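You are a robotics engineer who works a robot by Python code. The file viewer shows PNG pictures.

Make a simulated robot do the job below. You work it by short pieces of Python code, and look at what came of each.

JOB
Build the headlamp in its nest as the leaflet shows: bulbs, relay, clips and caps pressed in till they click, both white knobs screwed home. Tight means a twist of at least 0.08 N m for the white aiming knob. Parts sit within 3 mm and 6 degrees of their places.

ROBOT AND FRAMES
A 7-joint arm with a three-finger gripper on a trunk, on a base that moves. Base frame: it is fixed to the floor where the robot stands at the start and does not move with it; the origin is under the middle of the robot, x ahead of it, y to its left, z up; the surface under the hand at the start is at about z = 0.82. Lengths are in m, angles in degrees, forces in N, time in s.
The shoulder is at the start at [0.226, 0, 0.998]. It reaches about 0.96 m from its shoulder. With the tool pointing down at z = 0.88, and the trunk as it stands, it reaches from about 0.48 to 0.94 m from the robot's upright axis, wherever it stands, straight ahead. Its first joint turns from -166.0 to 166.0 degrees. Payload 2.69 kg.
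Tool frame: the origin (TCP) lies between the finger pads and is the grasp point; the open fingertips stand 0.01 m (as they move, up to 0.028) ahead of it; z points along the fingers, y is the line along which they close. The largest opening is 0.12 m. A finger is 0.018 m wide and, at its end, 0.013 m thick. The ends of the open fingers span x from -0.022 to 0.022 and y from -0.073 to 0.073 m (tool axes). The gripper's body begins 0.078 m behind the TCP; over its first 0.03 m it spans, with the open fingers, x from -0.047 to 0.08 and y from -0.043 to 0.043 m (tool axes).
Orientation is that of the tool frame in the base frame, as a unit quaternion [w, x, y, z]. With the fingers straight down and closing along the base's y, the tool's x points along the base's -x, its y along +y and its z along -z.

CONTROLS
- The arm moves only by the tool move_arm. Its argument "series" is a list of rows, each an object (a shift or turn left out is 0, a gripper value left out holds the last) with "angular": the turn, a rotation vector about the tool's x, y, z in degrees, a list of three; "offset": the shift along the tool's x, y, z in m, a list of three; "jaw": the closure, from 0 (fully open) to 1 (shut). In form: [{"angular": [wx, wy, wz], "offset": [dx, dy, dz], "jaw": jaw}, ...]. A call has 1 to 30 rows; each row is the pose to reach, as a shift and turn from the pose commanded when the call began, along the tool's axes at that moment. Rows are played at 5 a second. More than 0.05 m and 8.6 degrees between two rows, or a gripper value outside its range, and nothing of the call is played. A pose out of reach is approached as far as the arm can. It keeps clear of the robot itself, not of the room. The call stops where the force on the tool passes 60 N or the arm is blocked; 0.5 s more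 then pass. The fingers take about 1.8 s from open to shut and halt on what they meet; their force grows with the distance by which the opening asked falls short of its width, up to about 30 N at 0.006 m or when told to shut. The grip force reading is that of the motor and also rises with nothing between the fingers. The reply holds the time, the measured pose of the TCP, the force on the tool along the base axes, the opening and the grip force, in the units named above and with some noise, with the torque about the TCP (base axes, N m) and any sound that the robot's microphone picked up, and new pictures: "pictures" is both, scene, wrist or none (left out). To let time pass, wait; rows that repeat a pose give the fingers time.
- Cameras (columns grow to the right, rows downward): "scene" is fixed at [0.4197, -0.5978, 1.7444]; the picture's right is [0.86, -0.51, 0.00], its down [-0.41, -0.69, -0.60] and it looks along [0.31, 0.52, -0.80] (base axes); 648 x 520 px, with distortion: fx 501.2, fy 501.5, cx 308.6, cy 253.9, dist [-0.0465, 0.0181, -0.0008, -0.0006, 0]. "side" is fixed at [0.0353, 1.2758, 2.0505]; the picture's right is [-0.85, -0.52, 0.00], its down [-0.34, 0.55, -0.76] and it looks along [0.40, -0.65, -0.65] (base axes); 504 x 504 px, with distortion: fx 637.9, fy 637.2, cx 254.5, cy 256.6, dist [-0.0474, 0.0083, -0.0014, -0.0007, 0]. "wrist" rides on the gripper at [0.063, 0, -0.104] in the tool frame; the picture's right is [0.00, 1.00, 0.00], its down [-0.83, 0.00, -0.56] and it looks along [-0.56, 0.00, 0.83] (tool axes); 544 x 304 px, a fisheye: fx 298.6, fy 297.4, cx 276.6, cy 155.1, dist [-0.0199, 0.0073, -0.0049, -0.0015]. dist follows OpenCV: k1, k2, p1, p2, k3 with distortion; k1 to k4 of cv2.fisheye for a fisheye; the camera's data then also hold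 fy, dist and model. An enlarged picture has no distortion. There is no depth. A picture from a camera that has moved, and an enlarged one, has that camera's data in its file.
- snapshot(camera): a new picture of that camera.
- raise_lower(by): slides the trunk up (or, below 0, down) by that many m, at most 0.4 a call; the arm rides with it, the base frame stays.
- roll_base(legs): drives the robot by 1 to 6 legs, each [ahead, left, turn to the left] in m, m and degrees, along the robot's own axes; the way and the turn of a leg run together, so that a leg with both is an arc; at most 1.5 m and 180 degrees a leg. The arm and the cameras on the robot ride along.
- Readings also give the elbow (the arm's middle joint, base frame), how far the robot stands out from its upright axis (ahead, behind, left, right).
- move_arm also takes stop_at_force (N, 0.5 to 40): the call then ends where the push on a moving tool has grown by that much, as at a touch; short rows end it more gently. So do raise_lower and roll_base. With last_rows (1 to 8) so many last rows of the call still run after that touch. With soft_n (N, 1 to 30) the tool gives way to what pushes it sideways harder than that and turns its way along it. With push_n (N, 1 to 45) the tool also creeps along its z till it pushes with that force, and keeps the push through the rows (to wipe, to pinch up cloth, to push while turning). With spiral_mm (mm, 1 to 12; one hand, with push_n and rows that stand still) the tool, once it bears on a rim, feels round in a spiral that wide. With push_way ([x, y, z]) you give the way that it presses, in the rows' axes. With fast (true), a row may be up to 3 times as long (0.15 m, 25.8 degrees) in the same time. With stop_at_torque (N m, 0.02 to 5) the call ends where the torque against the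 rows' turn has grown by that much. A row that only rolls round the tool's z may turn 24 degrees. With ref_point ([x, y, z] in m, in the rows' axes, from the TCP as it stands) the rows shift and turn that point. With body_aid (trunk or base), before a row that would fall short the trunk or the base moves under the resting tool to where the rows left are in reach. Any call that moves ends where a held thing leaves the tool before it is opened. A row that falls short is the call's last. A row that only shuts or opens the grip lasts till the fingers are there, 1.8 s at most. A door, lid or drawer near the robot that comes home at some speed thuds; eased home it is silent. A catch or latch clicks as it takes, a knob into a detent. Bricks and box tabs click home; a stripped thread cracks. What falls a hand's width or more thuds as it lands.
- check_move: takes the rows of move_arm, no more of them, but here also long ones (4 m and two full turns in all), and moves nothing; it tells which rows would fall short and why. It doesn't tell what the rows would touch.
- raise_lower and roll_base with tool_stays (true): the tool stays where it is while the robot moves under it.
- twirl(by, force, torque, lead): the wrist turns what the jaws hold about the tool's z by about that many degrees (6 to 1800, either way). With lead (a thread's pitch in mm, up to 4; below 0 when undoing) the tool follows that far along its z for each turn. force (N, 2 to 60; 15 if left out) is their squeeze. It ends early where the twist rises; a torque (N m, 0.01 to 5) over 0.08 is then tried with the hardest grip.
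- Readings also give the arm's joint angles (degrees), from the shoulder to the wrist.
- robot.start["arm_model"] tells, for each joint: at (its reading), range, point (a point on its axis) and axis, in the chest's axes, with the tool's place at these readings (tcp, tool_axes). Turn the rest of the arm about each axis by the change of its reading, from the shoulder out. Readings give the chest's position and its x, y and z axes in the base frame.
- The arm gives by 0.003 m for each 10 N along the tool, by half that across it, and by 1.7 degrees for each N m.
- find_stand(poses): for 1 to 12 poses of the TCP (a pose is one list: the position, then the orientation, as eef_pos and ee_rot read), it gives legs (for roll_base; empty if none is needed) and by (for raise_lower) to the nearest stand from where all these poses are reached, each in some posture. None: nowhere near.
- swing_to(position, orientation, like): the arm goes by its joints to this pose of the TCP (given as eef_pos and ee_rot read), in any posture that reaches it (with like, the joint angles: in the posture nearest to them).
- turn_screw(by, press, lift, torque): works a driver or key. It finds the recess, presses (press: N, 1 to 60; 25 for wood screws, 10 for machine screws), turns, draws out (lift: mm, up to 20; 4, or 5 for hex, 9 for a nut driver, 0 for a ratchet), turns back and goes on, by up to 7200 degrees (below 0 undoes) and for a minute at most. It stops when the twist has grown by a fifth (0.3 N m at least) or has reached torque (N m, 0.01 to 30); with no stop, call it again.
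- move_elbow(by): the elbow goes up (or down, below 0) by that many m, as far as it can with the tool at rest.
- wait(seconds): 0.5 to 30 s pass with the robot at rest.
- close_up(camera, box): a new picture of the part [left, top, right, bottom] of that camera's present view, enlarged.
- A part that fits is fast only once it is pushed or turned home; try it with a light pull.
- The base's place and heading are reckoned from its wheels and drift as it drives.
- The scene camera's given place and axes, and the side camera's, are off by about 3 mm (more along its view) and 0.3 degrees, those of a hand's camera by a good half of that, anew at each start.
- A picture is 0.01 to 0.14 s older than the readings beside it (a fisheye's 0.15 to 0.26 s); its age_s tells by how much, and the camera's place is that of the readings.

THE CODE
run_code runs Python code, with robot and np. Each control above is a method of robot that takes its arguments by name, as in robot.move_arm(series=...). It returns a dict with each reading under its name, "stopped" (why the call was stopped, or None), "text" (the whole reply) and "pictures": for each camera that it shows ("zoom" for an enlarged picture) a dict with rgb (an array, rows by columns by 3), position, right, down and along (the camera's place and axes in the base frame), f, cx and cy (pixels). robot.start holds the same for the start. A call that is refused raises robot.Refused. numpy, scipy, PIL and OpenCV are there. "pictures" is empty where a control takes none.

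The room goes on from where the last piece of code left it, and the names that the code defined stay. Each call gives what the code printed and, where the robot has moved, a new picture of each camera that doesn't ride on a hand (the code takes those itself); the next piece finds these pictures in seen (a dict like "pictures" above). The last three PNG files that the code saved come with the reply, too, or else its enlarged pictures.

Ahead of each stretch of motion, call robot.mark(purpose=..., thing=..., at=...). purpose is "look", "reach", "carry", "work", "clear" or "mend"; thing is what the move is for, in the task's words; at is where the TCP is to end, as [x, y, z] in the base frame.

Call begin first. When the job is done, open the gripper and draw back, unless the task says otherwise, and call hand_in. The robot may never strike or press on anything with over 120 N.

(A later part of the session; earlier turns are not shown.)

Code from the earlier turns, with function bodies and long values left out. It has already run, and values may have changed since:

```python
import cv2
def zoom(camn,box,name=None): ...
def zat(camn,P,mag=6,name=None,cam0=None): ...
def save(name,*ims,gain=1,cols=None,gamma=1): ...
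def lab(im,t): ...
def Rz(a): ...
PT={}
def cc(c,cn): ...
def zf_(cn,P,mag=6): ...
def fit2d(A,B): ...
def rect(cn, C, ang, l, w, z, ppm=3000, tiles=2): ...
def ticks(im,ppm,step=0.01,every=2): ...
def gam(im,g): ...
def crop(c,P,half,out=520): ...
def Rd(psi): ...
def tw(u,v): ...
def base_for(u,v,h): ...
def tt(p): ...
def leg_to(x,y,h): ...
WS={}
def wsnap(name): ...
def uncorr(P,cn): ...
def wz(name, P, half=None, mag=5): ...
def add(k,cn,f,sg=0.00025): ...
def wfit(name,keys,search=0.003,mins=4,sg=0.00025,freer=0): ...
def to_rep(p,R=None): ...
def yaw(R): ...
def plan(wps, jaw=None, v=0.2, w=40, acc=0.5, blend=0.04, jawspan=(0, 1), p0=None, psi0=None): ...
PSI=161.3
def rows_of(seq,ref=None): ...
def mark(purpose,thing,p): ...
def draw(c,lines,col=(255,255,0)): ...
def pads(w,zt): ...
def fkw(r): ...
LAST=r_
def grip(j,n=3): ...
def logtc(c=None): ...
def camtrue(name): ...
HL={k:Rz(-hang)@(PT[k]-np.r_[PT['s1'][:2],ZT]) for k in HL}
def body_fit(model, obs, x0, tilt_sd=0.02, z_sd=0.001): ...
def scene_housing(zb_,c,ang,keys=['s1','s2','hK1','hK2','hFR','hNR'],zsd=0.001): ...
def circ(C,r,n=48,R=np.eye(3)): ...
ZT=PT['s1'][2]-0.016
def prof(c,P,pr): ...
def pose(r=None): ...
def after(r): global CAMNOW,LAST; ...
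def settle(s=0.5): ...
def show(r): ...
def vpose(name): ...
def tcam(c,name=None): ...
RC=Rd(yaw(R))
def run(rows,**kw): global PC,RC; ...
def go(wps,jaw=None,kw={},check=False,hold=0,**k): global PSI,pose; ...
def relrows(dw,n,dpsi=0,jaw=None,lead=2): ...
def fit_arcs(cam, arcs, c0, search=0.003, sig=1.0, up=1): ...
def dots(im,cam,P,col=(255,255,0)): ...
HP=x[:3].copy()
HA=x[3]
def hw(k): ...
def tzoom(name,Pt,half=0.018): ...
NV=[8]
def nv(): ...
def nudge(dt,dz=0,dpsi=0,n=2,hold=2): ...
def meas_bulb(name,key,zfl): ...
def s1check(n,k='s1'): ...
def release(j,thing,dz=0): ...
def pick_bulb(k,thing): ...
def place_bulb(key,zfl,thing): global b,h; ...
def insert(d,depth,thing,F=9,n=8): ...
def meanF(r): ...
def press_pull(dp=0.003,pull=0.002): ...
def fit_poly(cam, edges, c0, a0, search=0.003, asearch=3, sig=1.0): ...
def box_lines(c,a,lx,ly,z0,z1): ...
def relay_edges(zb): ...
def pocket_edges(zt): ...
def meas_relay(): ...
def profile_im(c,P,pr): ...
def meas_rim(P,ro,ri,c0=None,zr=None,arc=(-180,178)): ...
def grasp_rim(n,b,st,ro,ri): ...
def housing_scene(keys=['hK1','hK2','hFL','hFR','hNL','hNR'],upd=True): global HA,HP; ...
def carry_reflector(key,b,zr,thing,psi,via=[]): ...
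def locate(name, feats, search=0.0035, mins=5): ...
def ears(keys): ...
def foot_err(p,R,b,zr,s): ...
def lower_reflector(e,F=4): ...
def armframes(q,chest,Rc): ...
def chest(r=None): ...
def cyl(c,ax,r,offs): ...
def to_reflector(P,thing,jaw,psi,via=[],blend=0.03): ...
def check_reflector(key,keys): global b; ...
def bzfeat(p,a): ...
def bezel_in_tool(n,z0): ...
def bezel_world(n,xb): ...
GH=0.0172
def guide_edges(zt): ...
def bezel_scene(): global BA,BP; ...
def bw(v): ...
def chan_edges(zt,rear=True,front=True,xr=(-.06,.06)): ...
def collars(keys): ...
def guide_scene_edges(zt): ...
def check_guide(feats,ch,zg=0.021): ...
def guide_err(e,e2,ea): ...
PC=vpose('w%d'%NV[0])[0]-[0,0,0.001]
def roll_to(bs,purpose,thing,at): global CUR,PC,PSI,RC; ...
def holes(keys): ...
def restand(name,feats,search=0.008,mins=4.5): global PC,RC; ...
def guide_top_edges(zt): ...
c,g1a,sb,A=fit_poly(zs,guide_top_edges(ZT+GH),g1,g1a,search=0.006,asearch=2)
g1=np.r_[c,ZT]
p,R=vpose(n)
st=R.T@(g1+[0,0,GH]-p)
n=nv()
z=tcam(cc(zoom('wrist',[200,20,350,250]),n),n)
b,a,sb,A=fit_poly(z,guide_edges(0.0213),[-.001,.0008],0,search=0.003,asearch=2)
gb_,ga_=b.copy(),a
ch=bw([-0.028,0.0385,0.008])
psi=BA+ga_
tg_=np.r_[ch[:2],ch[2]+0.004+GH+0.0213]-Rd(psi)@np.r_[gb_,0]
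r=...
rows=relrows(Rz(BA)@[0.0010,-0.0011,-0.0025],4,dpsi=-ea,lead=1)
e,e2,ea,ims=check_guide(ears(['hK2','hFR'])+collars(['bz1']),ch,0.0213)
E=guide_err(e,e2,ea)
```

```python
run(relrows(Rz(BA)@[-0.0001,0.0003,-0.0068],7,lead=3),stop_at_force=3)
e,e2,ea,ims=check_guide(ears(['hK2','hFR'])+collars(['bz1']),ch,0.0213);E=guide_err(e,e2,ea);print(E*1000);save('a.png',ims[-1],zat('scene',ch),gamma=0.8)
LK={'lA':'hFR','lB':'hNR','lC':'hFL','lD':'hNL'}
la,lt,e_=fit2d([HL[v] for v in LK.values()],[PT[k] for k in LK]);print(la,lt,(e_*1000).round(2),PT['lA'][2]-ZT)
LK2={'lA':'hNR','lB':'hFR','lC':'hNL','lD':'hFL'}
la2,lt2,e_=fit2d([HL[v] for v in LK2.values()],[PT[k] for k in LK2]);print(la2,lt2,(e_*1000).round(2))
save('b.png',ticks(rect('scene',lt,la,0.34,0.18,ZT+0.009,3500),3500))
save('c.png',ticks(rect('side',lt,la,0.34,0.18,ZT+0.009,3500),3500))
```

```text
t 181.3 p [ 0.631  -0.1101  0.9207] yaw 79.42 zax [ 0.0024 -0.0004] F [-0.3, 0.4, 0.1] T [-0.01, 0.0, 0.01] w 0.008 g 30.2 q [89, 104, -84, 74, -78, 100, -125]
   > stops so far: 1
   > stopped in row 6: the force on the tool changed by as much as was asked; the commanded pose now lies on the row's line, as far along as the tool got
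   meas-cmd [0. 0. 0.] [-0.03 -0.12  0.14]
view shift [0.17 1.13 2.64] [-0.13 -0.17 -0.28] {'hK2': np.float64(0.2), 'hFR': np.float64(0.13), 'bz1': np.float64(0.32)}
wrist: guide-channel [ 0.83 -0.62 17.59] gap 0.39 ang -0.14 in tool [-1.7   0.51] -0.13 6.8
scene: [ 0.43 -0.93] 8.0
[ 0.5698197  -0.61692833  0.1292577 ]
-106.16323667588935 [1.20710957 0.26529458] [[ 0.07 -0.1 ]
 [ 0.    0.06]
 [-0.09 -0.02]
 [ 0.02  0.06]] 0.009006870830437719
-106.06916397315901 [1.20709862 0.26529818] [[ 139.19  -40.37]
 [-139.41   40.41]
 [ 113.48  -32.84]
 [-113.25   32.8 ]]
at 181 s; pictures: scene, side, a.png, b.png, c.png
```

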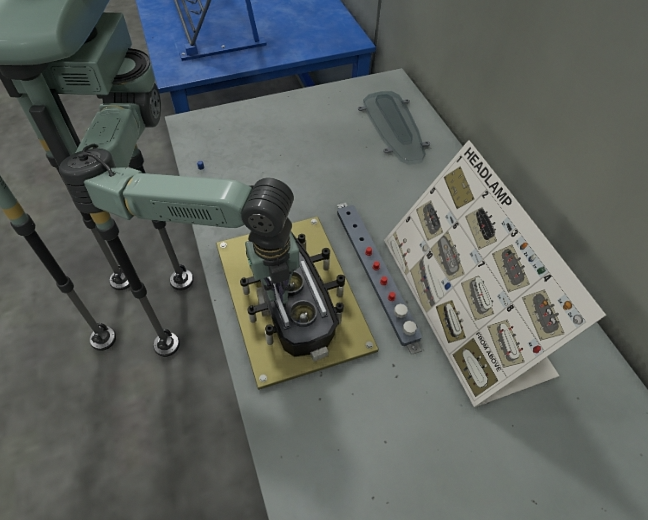

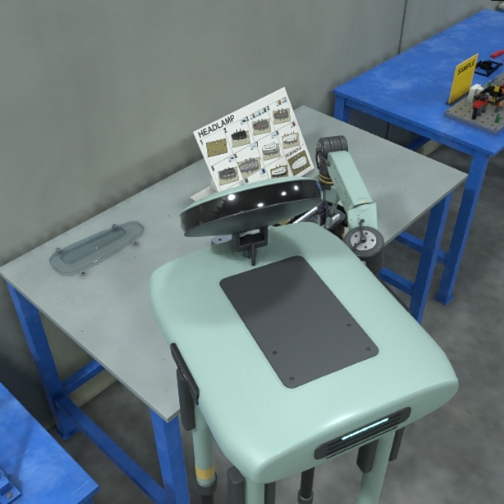

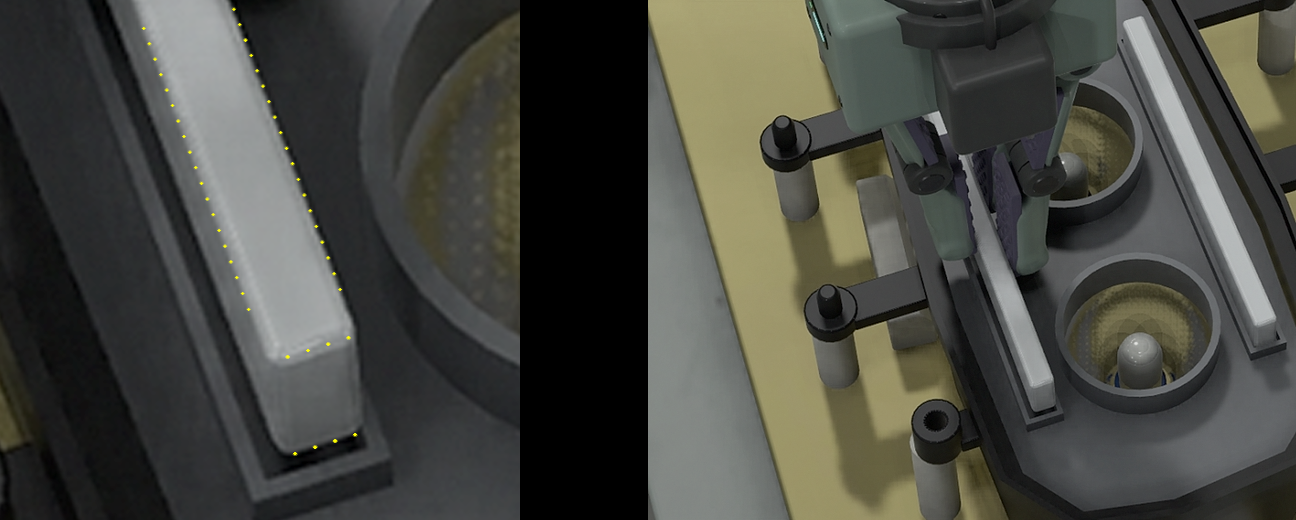

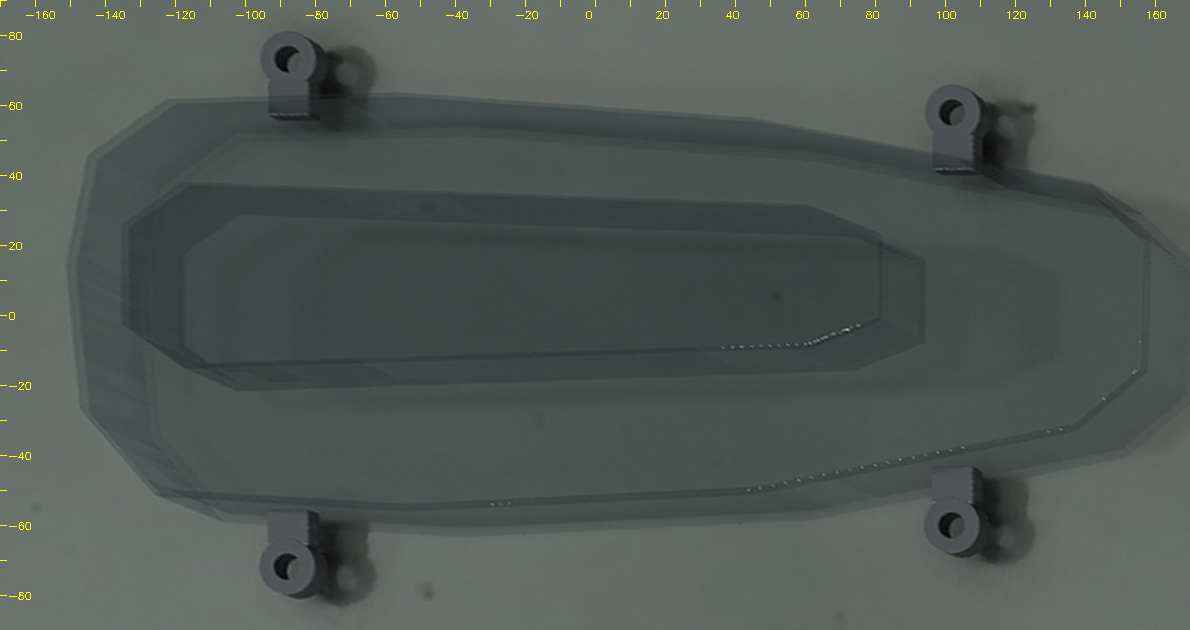

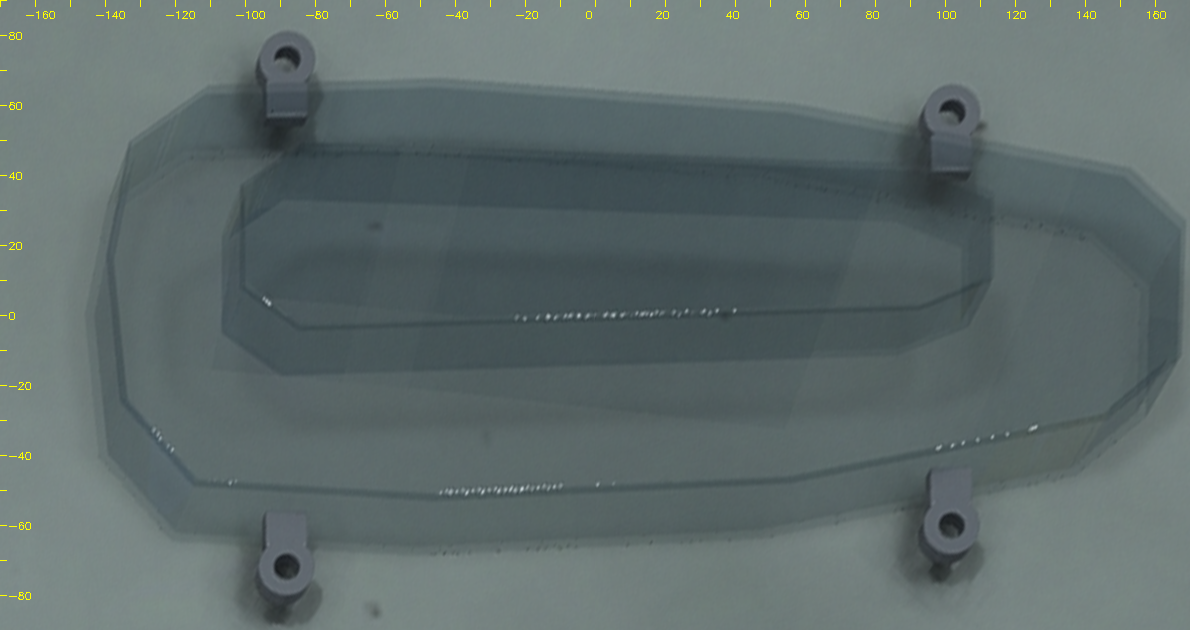

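```python
mark('carry','light guide',pose()[0]+[0,0,-0.005])
rows=relrows(Rz(BA)@[-0.0005,0.0008,0.0003],3,lead=1)
base_=np.array(rows[-1]['offset']);rows+=[dict(offset=[float(x) for x in base_+RC.T@[0,0,-0.0058*i/5]]) for i in range(1,6)]
run(rows,stop_at_force=3)
e,e2,ea,ims=check_guide(ears(['hK2','hFR'])+collars(['bz1']),ch,0.0213);E=guide_err(e,e2,ea);print(E*1000);save('a.png',ims[-1],zat('scene',ch),gamma=0.8)
```

```text
t 183.1 p [ 0.63   -0.1096  0.9219] yaw 79.39 zax [ 0.0013 -0.0018] F [0.5, 0.4, 0.2] T [-0.04, 0.02, -0.02] w 0.008 g 29.7 q [89, 104, -84, 74, -78, 100, -125]
   > stops so far: 1
   > stopped in row 6: the force on the tool changed by as much as was asked; the commanded pose now lies on the row's line, as far along as the tool got
   meas-cmd [0. 0. 0.] [-0.11 -0.04  0.09]
view shift [ 0.62 -0.23  1.62] [-0.07 -0.14 -0.2 ] {'hK2': np.float64(0.17), 'hFR': np.float64(0.05), 'bz1': np.float64(0.17)}
wrist: guide-channel [-0.17 -0.27 17.77] gap 0.57 ang -0.1 in tool [-1.72  0.51] -0.11 6.8
scene: [-0.33 -0.6 ] 7.9
[-0.27548521 -0.26857522  0.46058744]
at 183 s; pictures: scene, side, a.png
```

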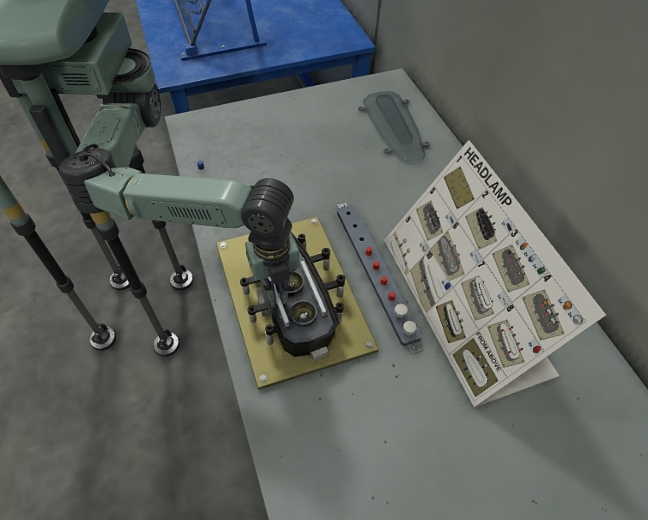

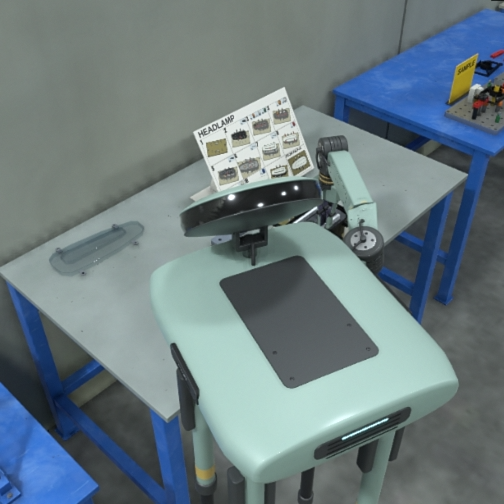

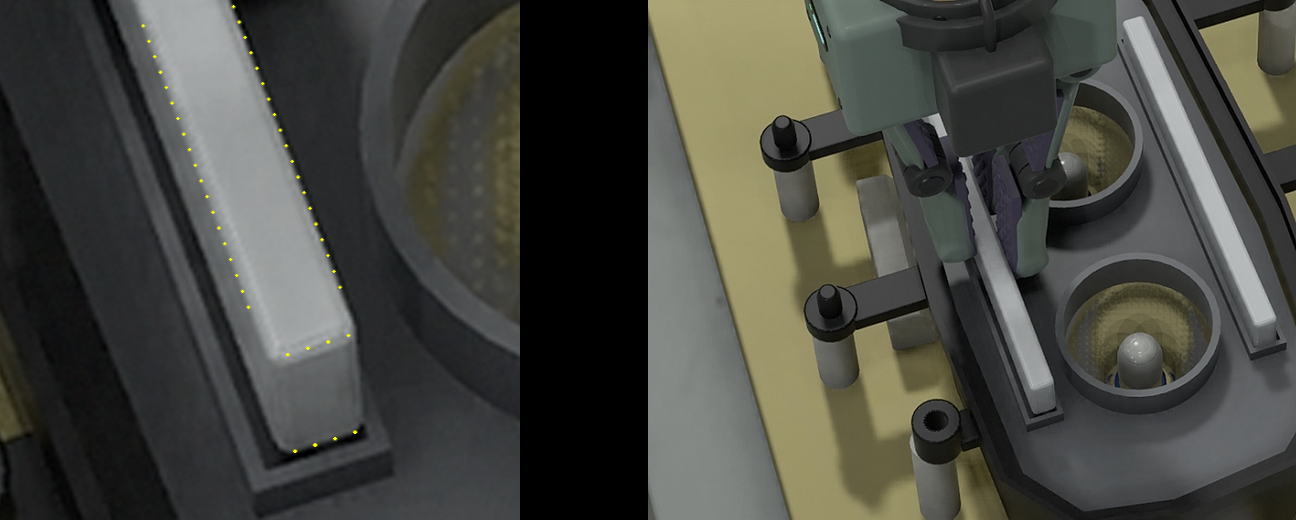

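```python
rows=relrows(Rz(BA)@[0.0001,0.0007,0.0002],3,lead=1)
base_=np.array(rows[-1]['offset']);rows+=[dict(offset=[float(x) for x in base_+RC.T@[0,0,-0.0058*i/5]]) for i in range(1,6)]
run(rows,stop_at_force=3)
e,e2,ea,ims=check_guide(ears(['hK2','hFR'])+collars(['bz1']),ch,0.0213);E=guide_err(e,e2,ea);print(E*1000);save('a.png',ims[-1],zat('scene',ch),gamma=0.8)
```

```text
t 185.0 p [ 0.629  -0.1095  0.9168] yaw 79.49 zax [ 0.0025 -0.0008] F [-0.3, -0.8, 3.3] T [0.0, 0.0, 0.03] w 0.008 g 30.0 q [89, 104, -84, 75, -78, 99, -125]
   > stops so far: 1
   meas-cmd [-0.4 -0.1  0.5] [-0.04 -0.1   0.18]
view shift [0.68 0.74 1.76] [-0.09 -0.14 -0.32] {'hK2': np.float64(0.16), 'hFR': np.float64(0.09), 'bz1': np.float64(0.26)}
wrist: guide-channel [ 0.74  0.87 12.83] gap -4.37 ang -0.12 in tool [-1.69  0.53] -0.11 6.6
scene: [-0.4   0.79] 7.6
[-0.01614289  0.87361353 -5.10645592]
at 185 s; pictures: scene, side, a.png
```

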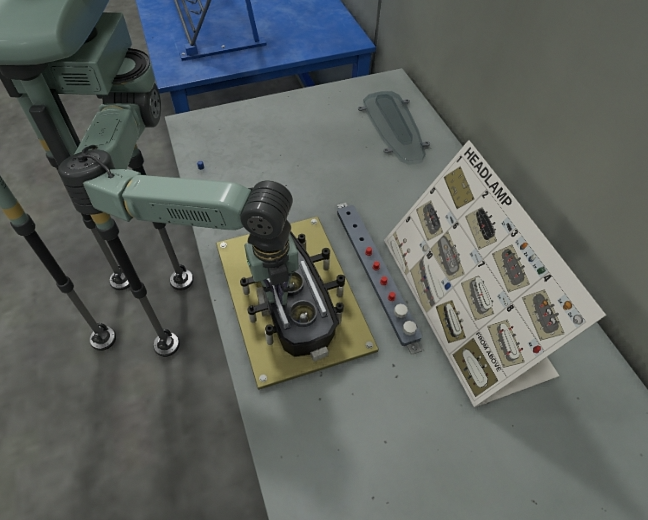

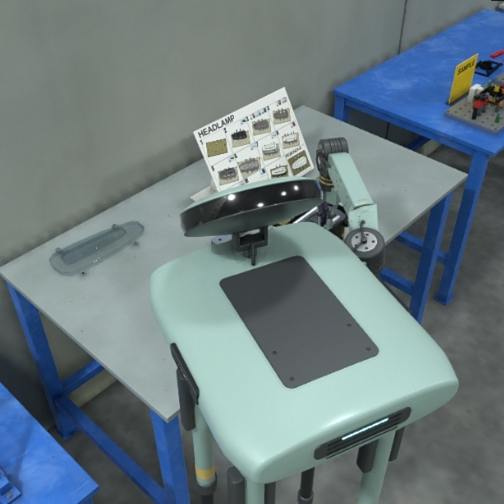

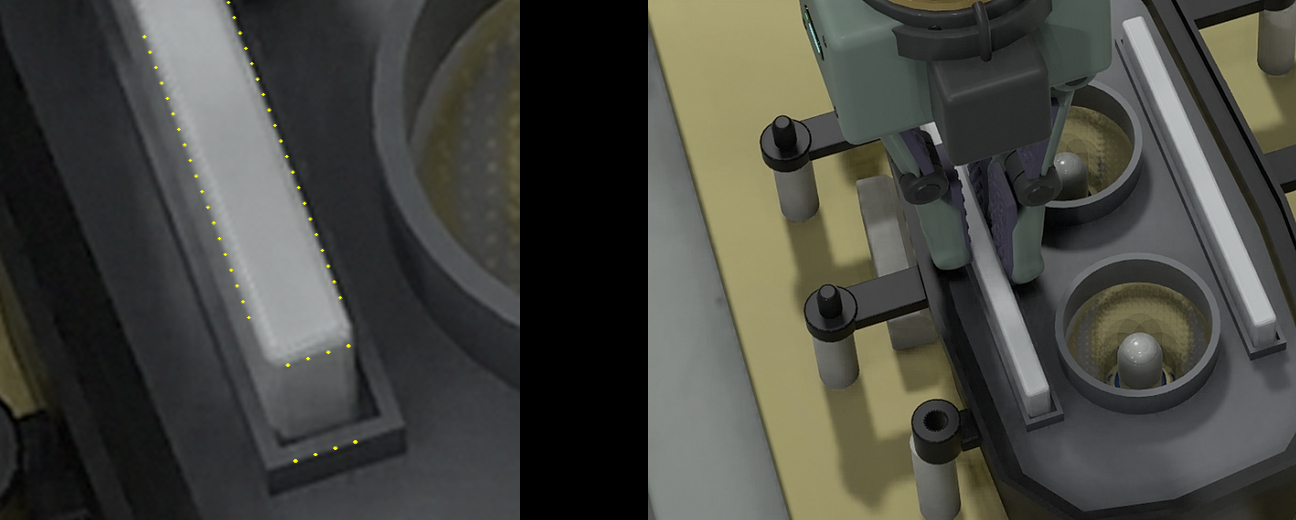

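```python
PC=vpose('w%d'%NV[0])[0]-[0,0,0.001]
release(0.89,'light guide',-0.0012)
LP=np.r_[lt,ZT];LL={k:np.r_[HL[v][:2],0.009] for k,v in LK.items()}
psi=la+180-2.0
tg_=np.r_[lt,ZT+0.0275+0.037]-Rd(psi)@[-0.001,0.0008,0]
mark('reach','lens',np.r_[tg_[:2],ZT+0.0455])
r=go([(np.r_[PC[:2],0.96],PSI),(np.r_[tg_[:2],0.945],psi),(tg_,psi)],jaw=0.5,jawspan=(0.3,0.7),blend=0.03,hold=2,check=True,v=0.22)
assert r is not None
n=nv()
def lensfeat(p,a): return [(k,p+Rz(a)@LL[k],[(0.0036,0),(0.0078,0)]) for k in LL]
ims=locate(n,lensfeat(LP,la),mins=4);p,R=vpose(n);st=R.T@(LP+[0,0,0.0275]-p);print(st)
top_=np.array([[-.1085,-.014],[-.092,-.025],[.082,-.019],[.101,-.011],[.101,.011],[.082,.019],[-.092,.025],[-.1085,.014],[-.1085,-.014]])
z=cc(zoom('wrist',[120,0,430,300]),n)
save('a.png',draw(z,[np.c_[top_,np.full(9,h_)]@Rz(la).T+LP for h_ in(0.017,0.0275)]),zat('scene',hw('s1')+[0,0,0.04],3.5));save('b.png',*ims)
```

```text
t 185.7 p [ 0.6274 -0.1089  0.9185] yaw 79.47 zax [ 0.0034 -0.0002] F [-1.6, 0.0, 1.9] T [0.06, 0.0, 0.05] w 0.0128 g 0.0 q [89, 104, -84, 75, -78, 99, -125]
   > stops so far: 1
   meas-cmd [-2.2 -0.2 -0.3] [ 0.   -0.14  0.13]
22 every row is in reach
t 190.4 p [1.2084 0.265  0.8835] yaw 72.00 zax [0.0017 0.0023] F [0.0, -0.1, 0.0] T [0.01, 0.0, 0.01] w 0.0605 g 0.1 q [8, 103, -96, 45, -77, 95, -68]
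   > mean force: [-0.05, 0.09, 0.01]
   > stops so far: 1
   meas-cmd [ 1.8 -1.5 -1.4] [ 0.13 -0.1   0.16]
nothing located
[-0.00024141 -0.00137834  0.03557527]
at 190 s; pictures: scene, side, a.png, b.png
```

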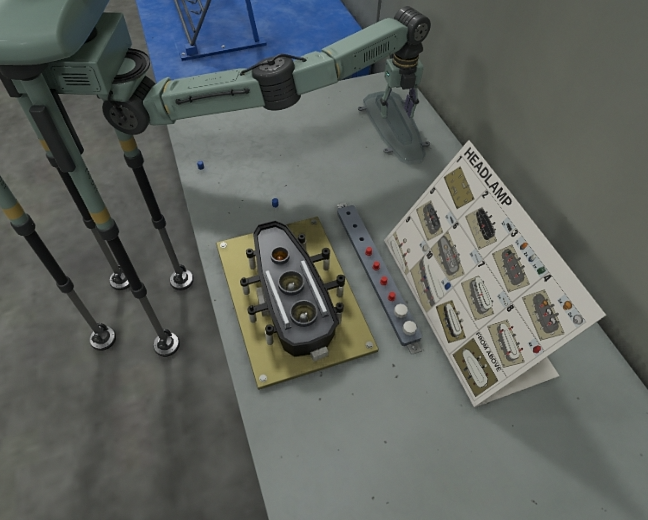

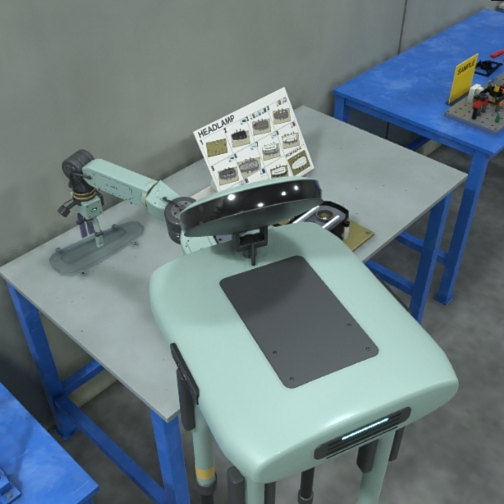

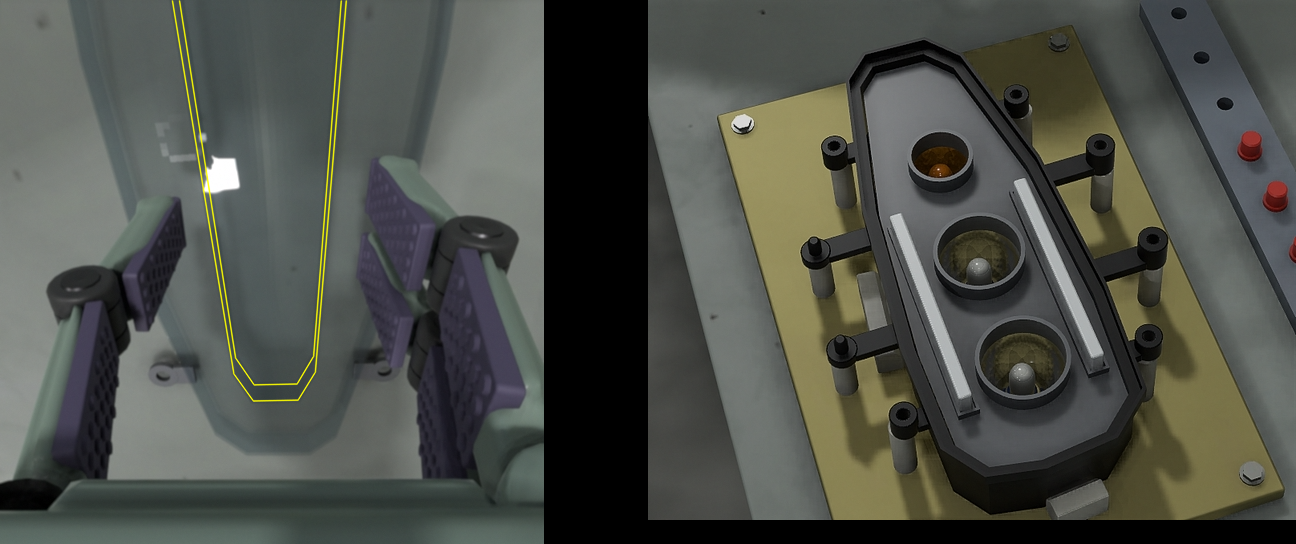

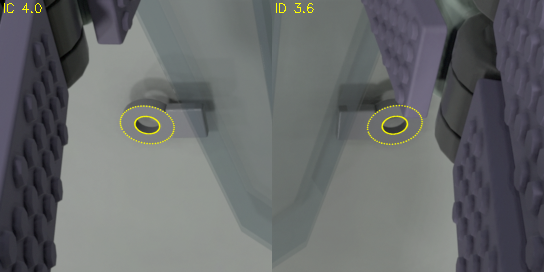

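```python
ims=locate(n,lensfeat(LP,la),mins=3.3);p,R=vpose(n);st=R.T@(LP+[0,0,0.0275]-p);print(st)
dw=R@np.r_[(st[:2]-[-0.001,0.0008])*0.8,0];dw[2]=-(st[2]-0.018)
run(relrows(dw,5),stop_at_force=3);grip(1.0)
n=nv();p,R=vpose(n)
ims=[]
def lens_fixed(c,a,cams=('scene','side'),zsd=0.001,search=0.003,tilt_sd=0.02,keys=None):
    obs=[];ims=[]
    for cn in cams:
        for k in keys or LL:
            P=np.array(c)+Rz(a)@LL[k];z=zf_(cn,P);bb,sb,A=fit_arcs(z,[(0.0036,P[2],-180,177),(0.0078,P[2],-180,177)],P,search);C=np.r_[bb,P[2]]
            z2=crop(z,P,35,200);ims.append(lab(dots(gam(z2['rgb'],.7),z2,A[::2]),'%s %.1f'%(k,sb)))
            if sb>4.3:obs.append((k,dict(o=z['position'],dir=(C-z['position'])/np.linalg.norm(C-z['position']))))
    x,e=body_fit(LL,obs,np.r_[c,a],z_sd=zsd,tilt_sd=tilt_sd);print('lens',x[:3].round(4),round(x[3],2),np.degrees(x[4:]).round(2),e.round(2));return x,ims
xl,ims=lens_fixed(LP,la)
save('a.png',*ims,cols=4);save('b.png',zat('side',LP+[0,0,0.03]),zoom('wrist',[120,0,430,300]))
print(R.T@(xl[:3]-p),xl[3]-yaw(R))
```

```text
view shift [0.18 0.67 0.79] [-0.03 -0.01 -0.02] {'lC': np.float64(0.06), 'lD': np.float64(0.06)}
[-0.00091796 -0.00135708  0.0363619 ]
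t 191.9 p [1.2054 0.268  0.8665] yaw 72.05 zax [0.0005 0.0012] F [-0.1, 0.1, 0.8] T [0.02, 0.0, -0.03] w 0.0605 g 0.0 q [10, 102, -96, 48, -77, 94, -67]
   > stops so far: 1
   meas-cmd [-0.   1.2  0.2] [ 0.05 -0.02  0.19]
t 193.3 p [1.207  0.2675 0.8659] yaw 71.78 zax [0.0009 0.0038] F [-0.2, 0.1, -0.4] T [0.16, -0.11, 0.02] w 0.0465 g 29.4 q [10, 102, -96, 48, -77, 94, -67]
   > mean force: [-0.12, 0.02, 0.47]
   > stops so far: 1
   meas-cmd [ 1.6  0.5 -0.5] [ 0.19 -0.04 -0.11]
lens [1.207  0.2653 0.8204] -106.52 [-0.05  0.03] [0.05 0.05 0.09 0.07 0.05 0.12 0.07]
[-0.00230307  0.00066241  0.04542528] -178.29815951460307
at 193 s; pictures: scene, side, a.png, b.png
```

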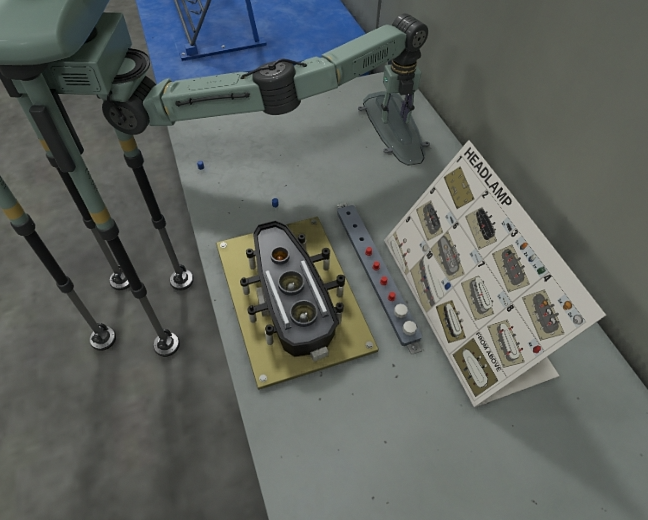

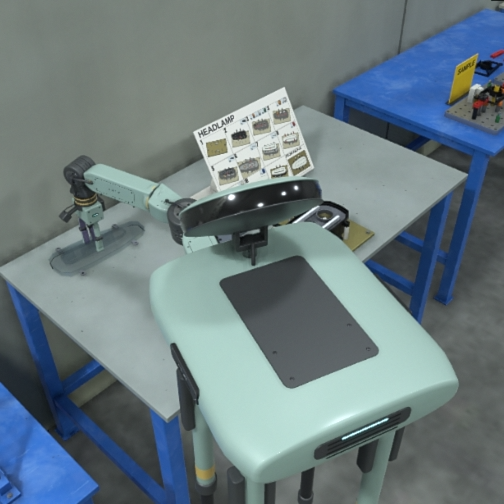

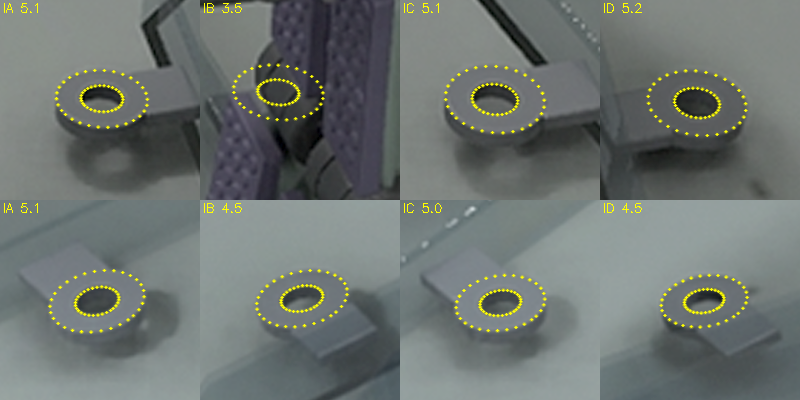

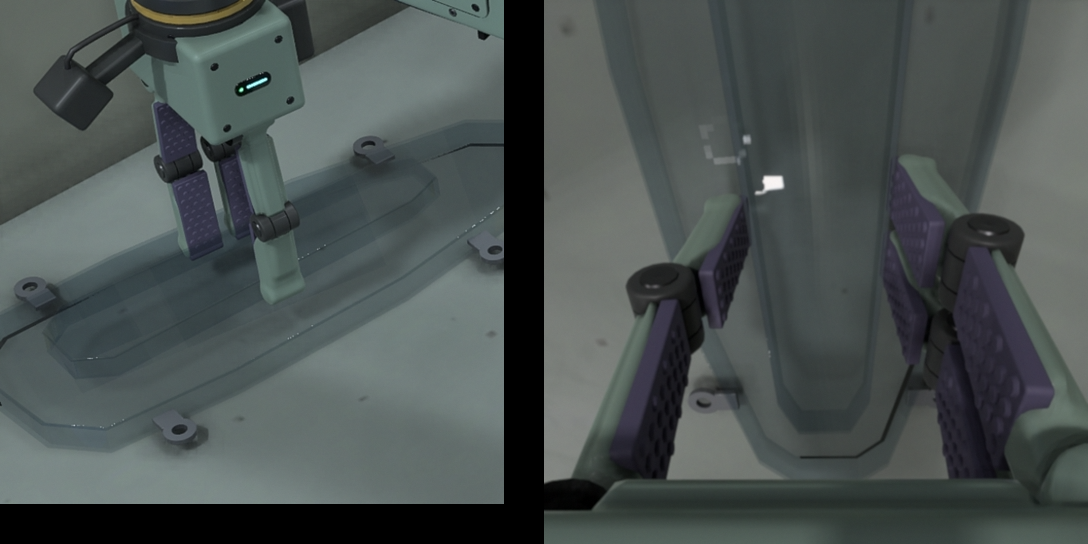

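```python
housing_scene();bezel_scene()
lt_tool=np.array([-0.0015,0.0008,0]);dly=-178.3
psi=HA-dly-360;print(psi)
tg_=np.r_[HP[:2],HP[2]+0.066+0.0455]-Rd(psi)@lt_tool
mark('carry','lens',np.r_[tg_[:2],HP[2]+0.054+0.0455])
wps=[(np.r_[PC[:2],0.93],PSI),(np.r_[0.86,0.19,0.975],-22),(np.r_[tg_[:2],0.975],psi),(tg_,psi)]
for v_,w_ in[(0.18,40),(0.2,42)]:
    seq=plan(wps,v=v_,w=w_,acc=0.4,blend=0.04);print(len(seq))
r=go(wps,blend=0.04,check=True,v=0.2,w=42,acc=0.4)
assert r is not None
settle(0.5)
n=nv();p,R=vpose(n);c=p+R@(lt_tool+[0,0,0.0455])
xl,ims=lens_fixed(c,yaw(R)+dly+360,cams=('scene',),zsd=0.0012,search=0.004,tilt_sd=0.005)
print('lens in housing',Rz(-HA)@(xl[:3]-HP)*1000,xl[3]-HA)
save('a.png',*ims,cols=4);save('b.png',zat('scene',hw('s1')+[0,0,0.05],3),cv2.resize(WS[n]['rgb'],None,fx=1.5,fy=1.5))
```

```text
housing [ 0.6739 -0.0912  0.8325] 79.55 [0.06 0.02 0.34 0.12 0.19 0.13]
bezel in housing [ 0.17 -0.88 44.  ] -0.0 [0.05 0.05 0.07]
-102.14642949878237
26
25
25 every row is in reach
t 198.8 p [ 0.6757 -0.0946  0.9418] yaw -101.85 zax [-0.0025  0.0007] F [-0.3, 0.6, -1.1] T [-0.01, 0.0, -0.01] w 0.0465 g 28.7 q [85, 109, -86, 75, -73, 98, 60]
   > stops so far: 1
   meas-cmd [ 1.3 -1.8 -2.1] [0.04 0.14 0.3 ]
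t 199.3 p [ 0.6758 -0.0946  0.9418] yaw -101.84 zax [-0.002   0.0011] F [0.2, 0.3, -1.7] T [-0.02, 0.04, -0.01] w 0.0465 g 29.3 q [85, 109, -86, 75, -73, 98, 60]
   > mean force: [0.02, -0.28, -1.85]
   > stops so far: 1
lens [ 0.6749 -0.0937  0.8975] 79.86 [0.28 0.06] [0.11 0.05 0.1 ]
lens in housing [-2.28384107 -1.46438928 65.03402911] 0.30360147166115325
at 199 s; pictures: scene, side, a.png, b.png
```

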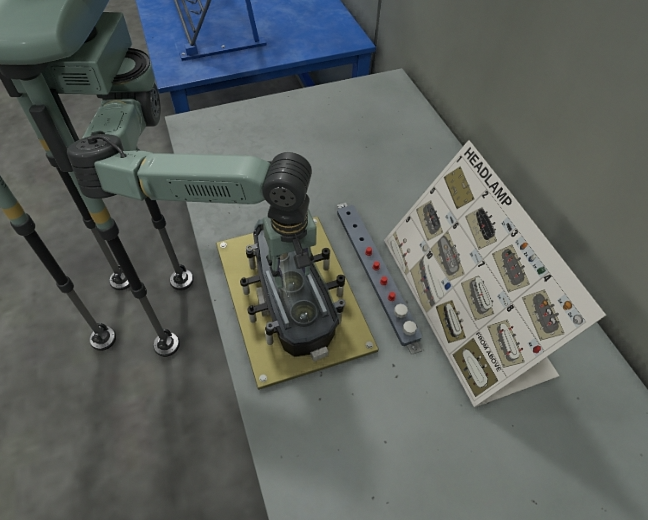

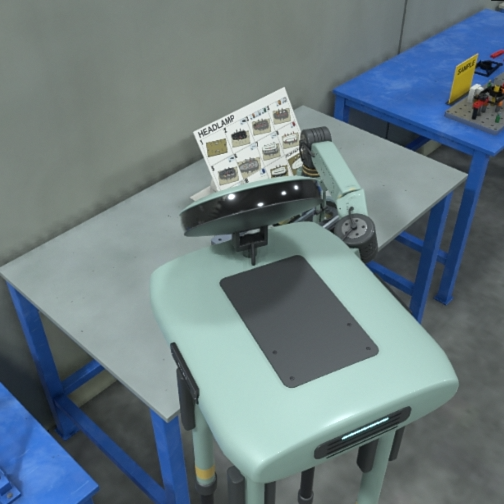

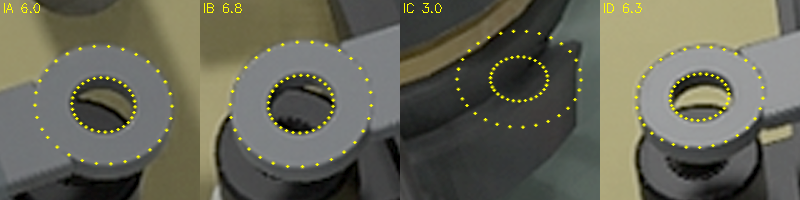

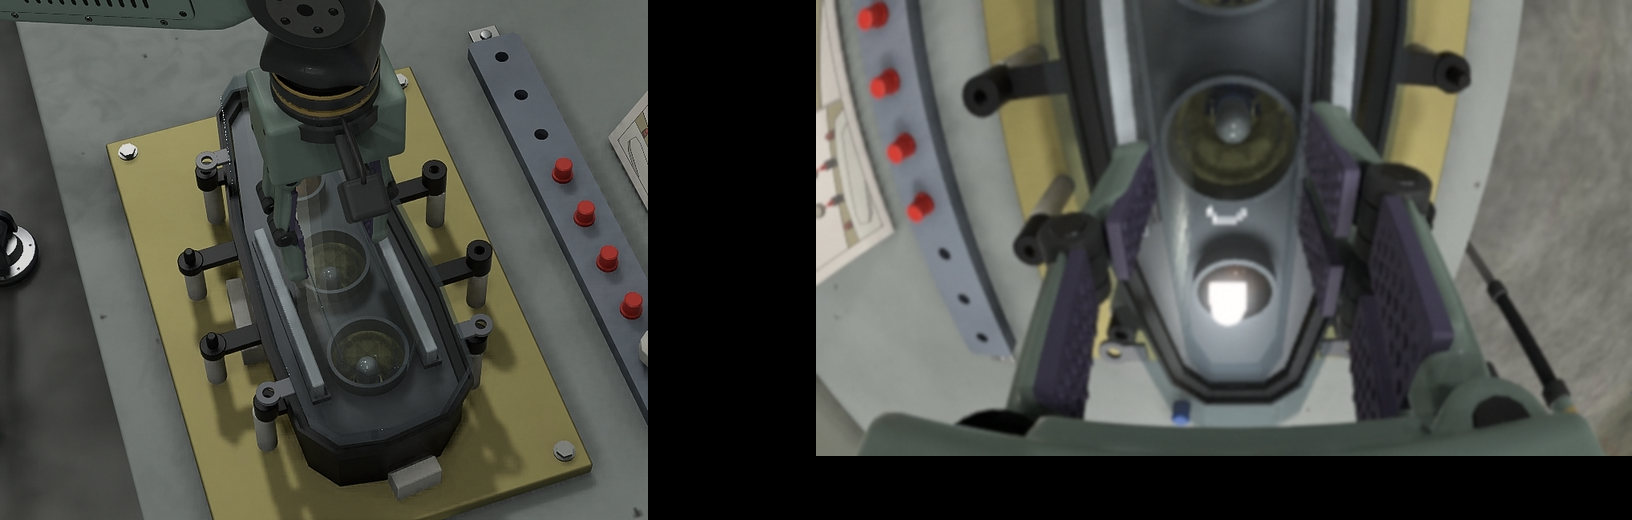

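```python
HL['hC1']=np.array([0.042,0.088,0.045]);HL['hC2']=np.array([-0.028,0.092,0.045])
def discs(keys): return [(k,hw(k),[(0.0086,0)]) for k in keys]
def check_lens():
    n=nv();ims=locate(n,ears(['hK2','hK1'])+holes(['wb1','ab'])+discs(['hC2']),mins=4.3,search=0.004)
    p,R=vpose(n);c=p+R@(lt_tool+[0,0,0.0455]);a=yaw(R)+dly+360;print('tool-based',Rz(-HA)@(c-HP)*1000,a-HA)
    obs=[]
    for cn,k in[('scene','lA'),('scene','lB'),('scene','lD'),(n,'lC')]:
        P=c+Rz(a)@LL[k];z=zf_(cn,P) if cn=='scene' else wz(n,P,half=0.015);bb,sb,A=fit_arcs(z,[(0.0036,P[2],-180,177),(0.0078,P[2],-180,177)],P,0.003);C=np.r_[bb,P[2]]
        z2=crop(z,P,35 if cn=='scene' else 100,272);ims.append(lab(dots(gam(z2['rgb'],.7),z2,A[::2]),'%s %.1f'%(k,sb)))
        if sb>4:obs.append((k,dict(o=z['position'],dir=(C-z['position'])/np.linalg.norm(C-z['position']))))
    x,e=body_fit(LL,obs,np.r_[c,a],z_sd=0.0007,tilt_sd=0.004);E=Rz(-HA)@(x[:3]-HP);print('lens in housing',(E*1000).round(2),round(x[3]-HA,2),np.degrees(x[4:]).round(2),e.round(2))
    return E,x[3]-HA,ims
E,ea,ims=check_lens();save('a.png',*ims,cols=5)
```

```text
view shift [ 0.11 -0.63  1.63] [ 0.03  0.07 -0.13] {'hK2': np.float64(0.15), 'hK1': np.float64(0.07), 'wb1': np.float64(0.04), 'ab': np.float64(0.04), 'hC2': np.float64(0.08)}
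tool-based [-2.01741481 -1.76677664 65.51938047] 0.17714418886612293
lens in housing [-2.67 -1.34 65.54] 0.28 [0.16 0.16] [0.01 0.09 0.23 0.14]
at 199 s; pictures: a.png
```

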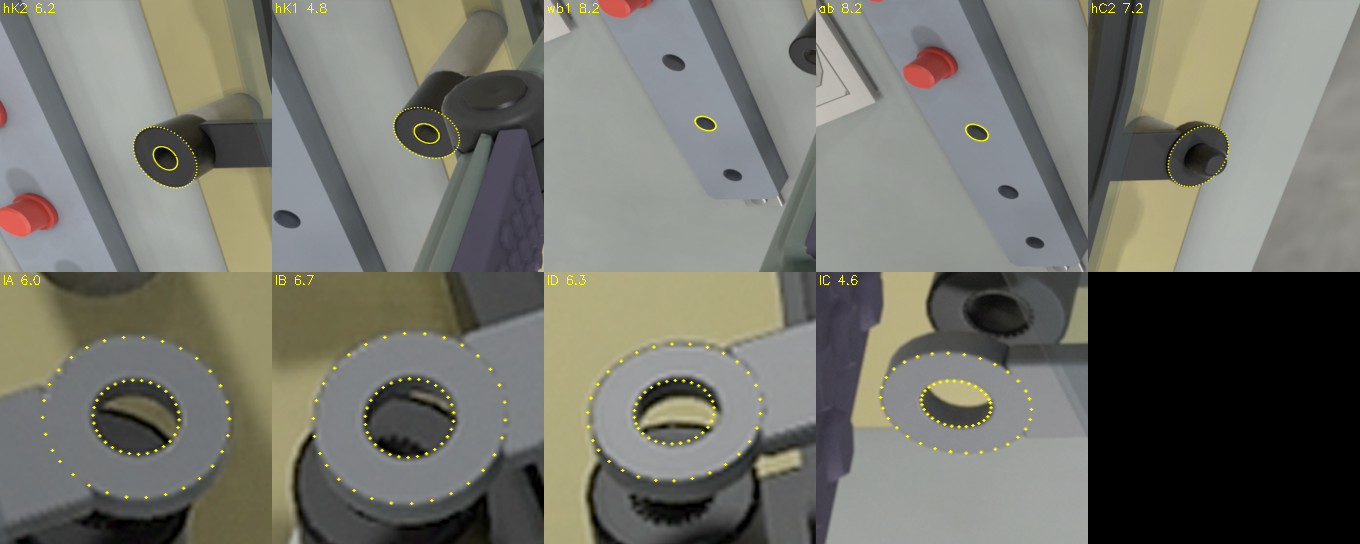

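```python
rows=relrows(Rz(HA)@[-E[0]*0.85,-E[1]*0.85,-0.003],5,dpsi=-ea,lead=1);run(rows+rows[-1:])
E,ea,ims=check_lens();save('a.png',*ims,cols=5)
```

```text
t 200.5 p [ 0.6729 -0.0923  0.9411] yaw -102.38 zax [-0.0032  0.002 ] F [0.1, 0.0, -1.6] T [-0.01, 0.0, 0.04] w 0.0465 g 28.9 q [86, 108, -86, 76, -73, 98, 61]
   > stops so far: 1
   meas-cmd [-1.1 -1.5  0.6] [0.11 0.17 0.  ]
view shift [ 1.84 -1.33  0.53] [-0.   0.  -0.1] {'hK2': np.float64(0.13), 'hK1': np.float64(0.09), 'wb1': np.float64(0.02), 'ab': np.float64(0.04), 'hC2': np.float64(0.05)}
tool-based [-0.64998196 -0.3117994  63.6628016 ] -0.3381520079717575
lens in housing [-1.14  0.43 63.81] -0.33 [0.08 0.11] [0.07 0.11 0.32 0.27]
at 201 s; pictures: scene, side, a.png
```

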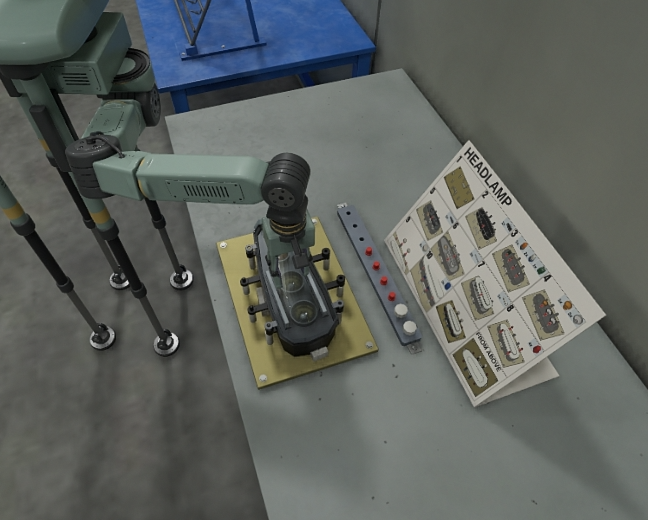

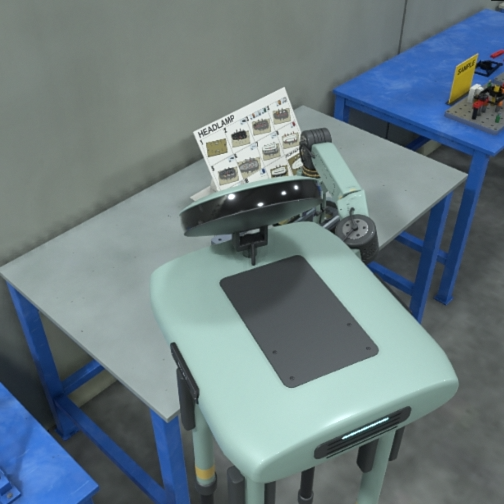

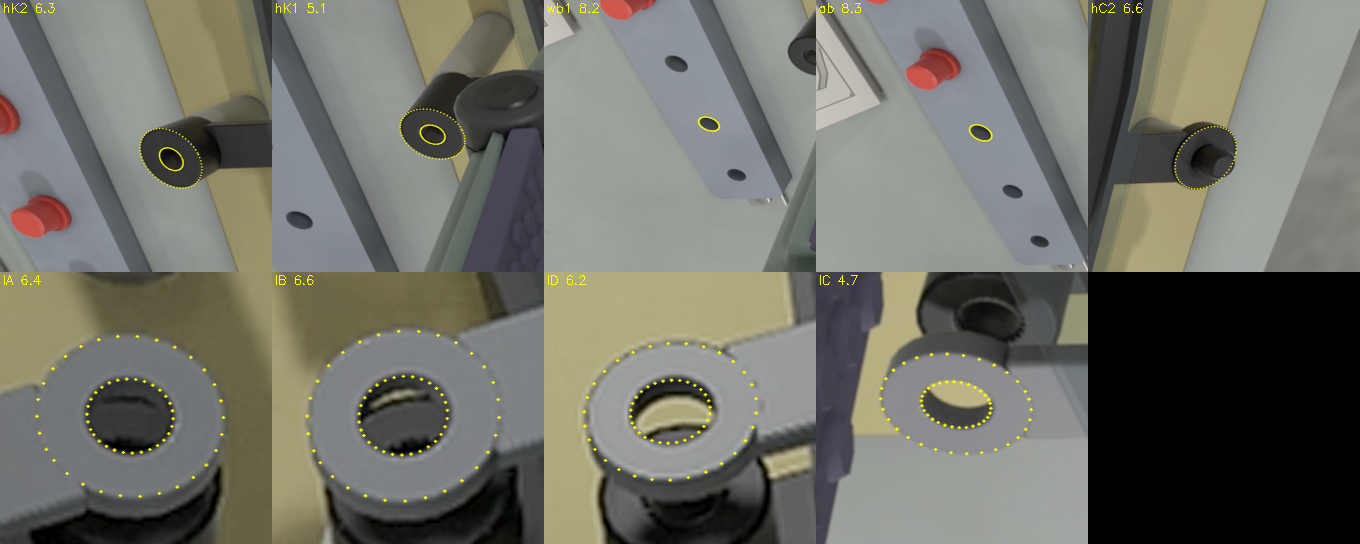

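```python
rows=relrows(Rz(HA)@[0.0009,-0.00025,-0.0015],3,dpsi=0.2,lead=1)
base_=np.array(rows[-1]['offset']);rows+=[dict(offset=[float(x) for x in base_+RC.T@[0,0,-0.012*i/8]],angular=rows[-1]['angular']) for i in range(1,9)]
run(rows,stop_at_force=5)
E,ea,ims=check_lens();save('a.png',*ims,cols=5);save('b.png',zat('scene',hw([-0.07,0,0.06]),6))
```

```text
t 202.7 p [ 0.6749 -0.0896  0.9344] yaw -102.19 zax [0.0011 0.0086] F [-0.3, 0.4, -0.2] T [0.01, -0.02, 0.01] w 0.0465 g 29.4 q [86, 108, -86, 76, -73, 98, 61]
   > stops so far: 1
   > stopped in row 8: the force on the tool changed by as much as was asked; the commanded pose now lies on the row's line, as far along as the tool got
   meas-cmd [0. 0. 0.] [ 0.47 -0.11 -0.01]
view shift [ 0.27 -1.83  1.25] [ 0.01  0.05 -0.15] {'hK2': np.float64(0.14), 'hK1': np.float64(0.1), 'wb1': np.float64(0.02), 'ab': np.float64(0.05), 'hC2': np.float64(0.05)}
tool-based [ 1.94826957 -0.48992521 57.75744194] -0.1966070830580975
lens in housing [1.090e+00 2.000e-02 5.848e+01] -0.12 [ 0.75 -0.08] [0.08 0.24 0.28 0.04]
at 203 s; pictures: scene, side, a.png, b.png
```

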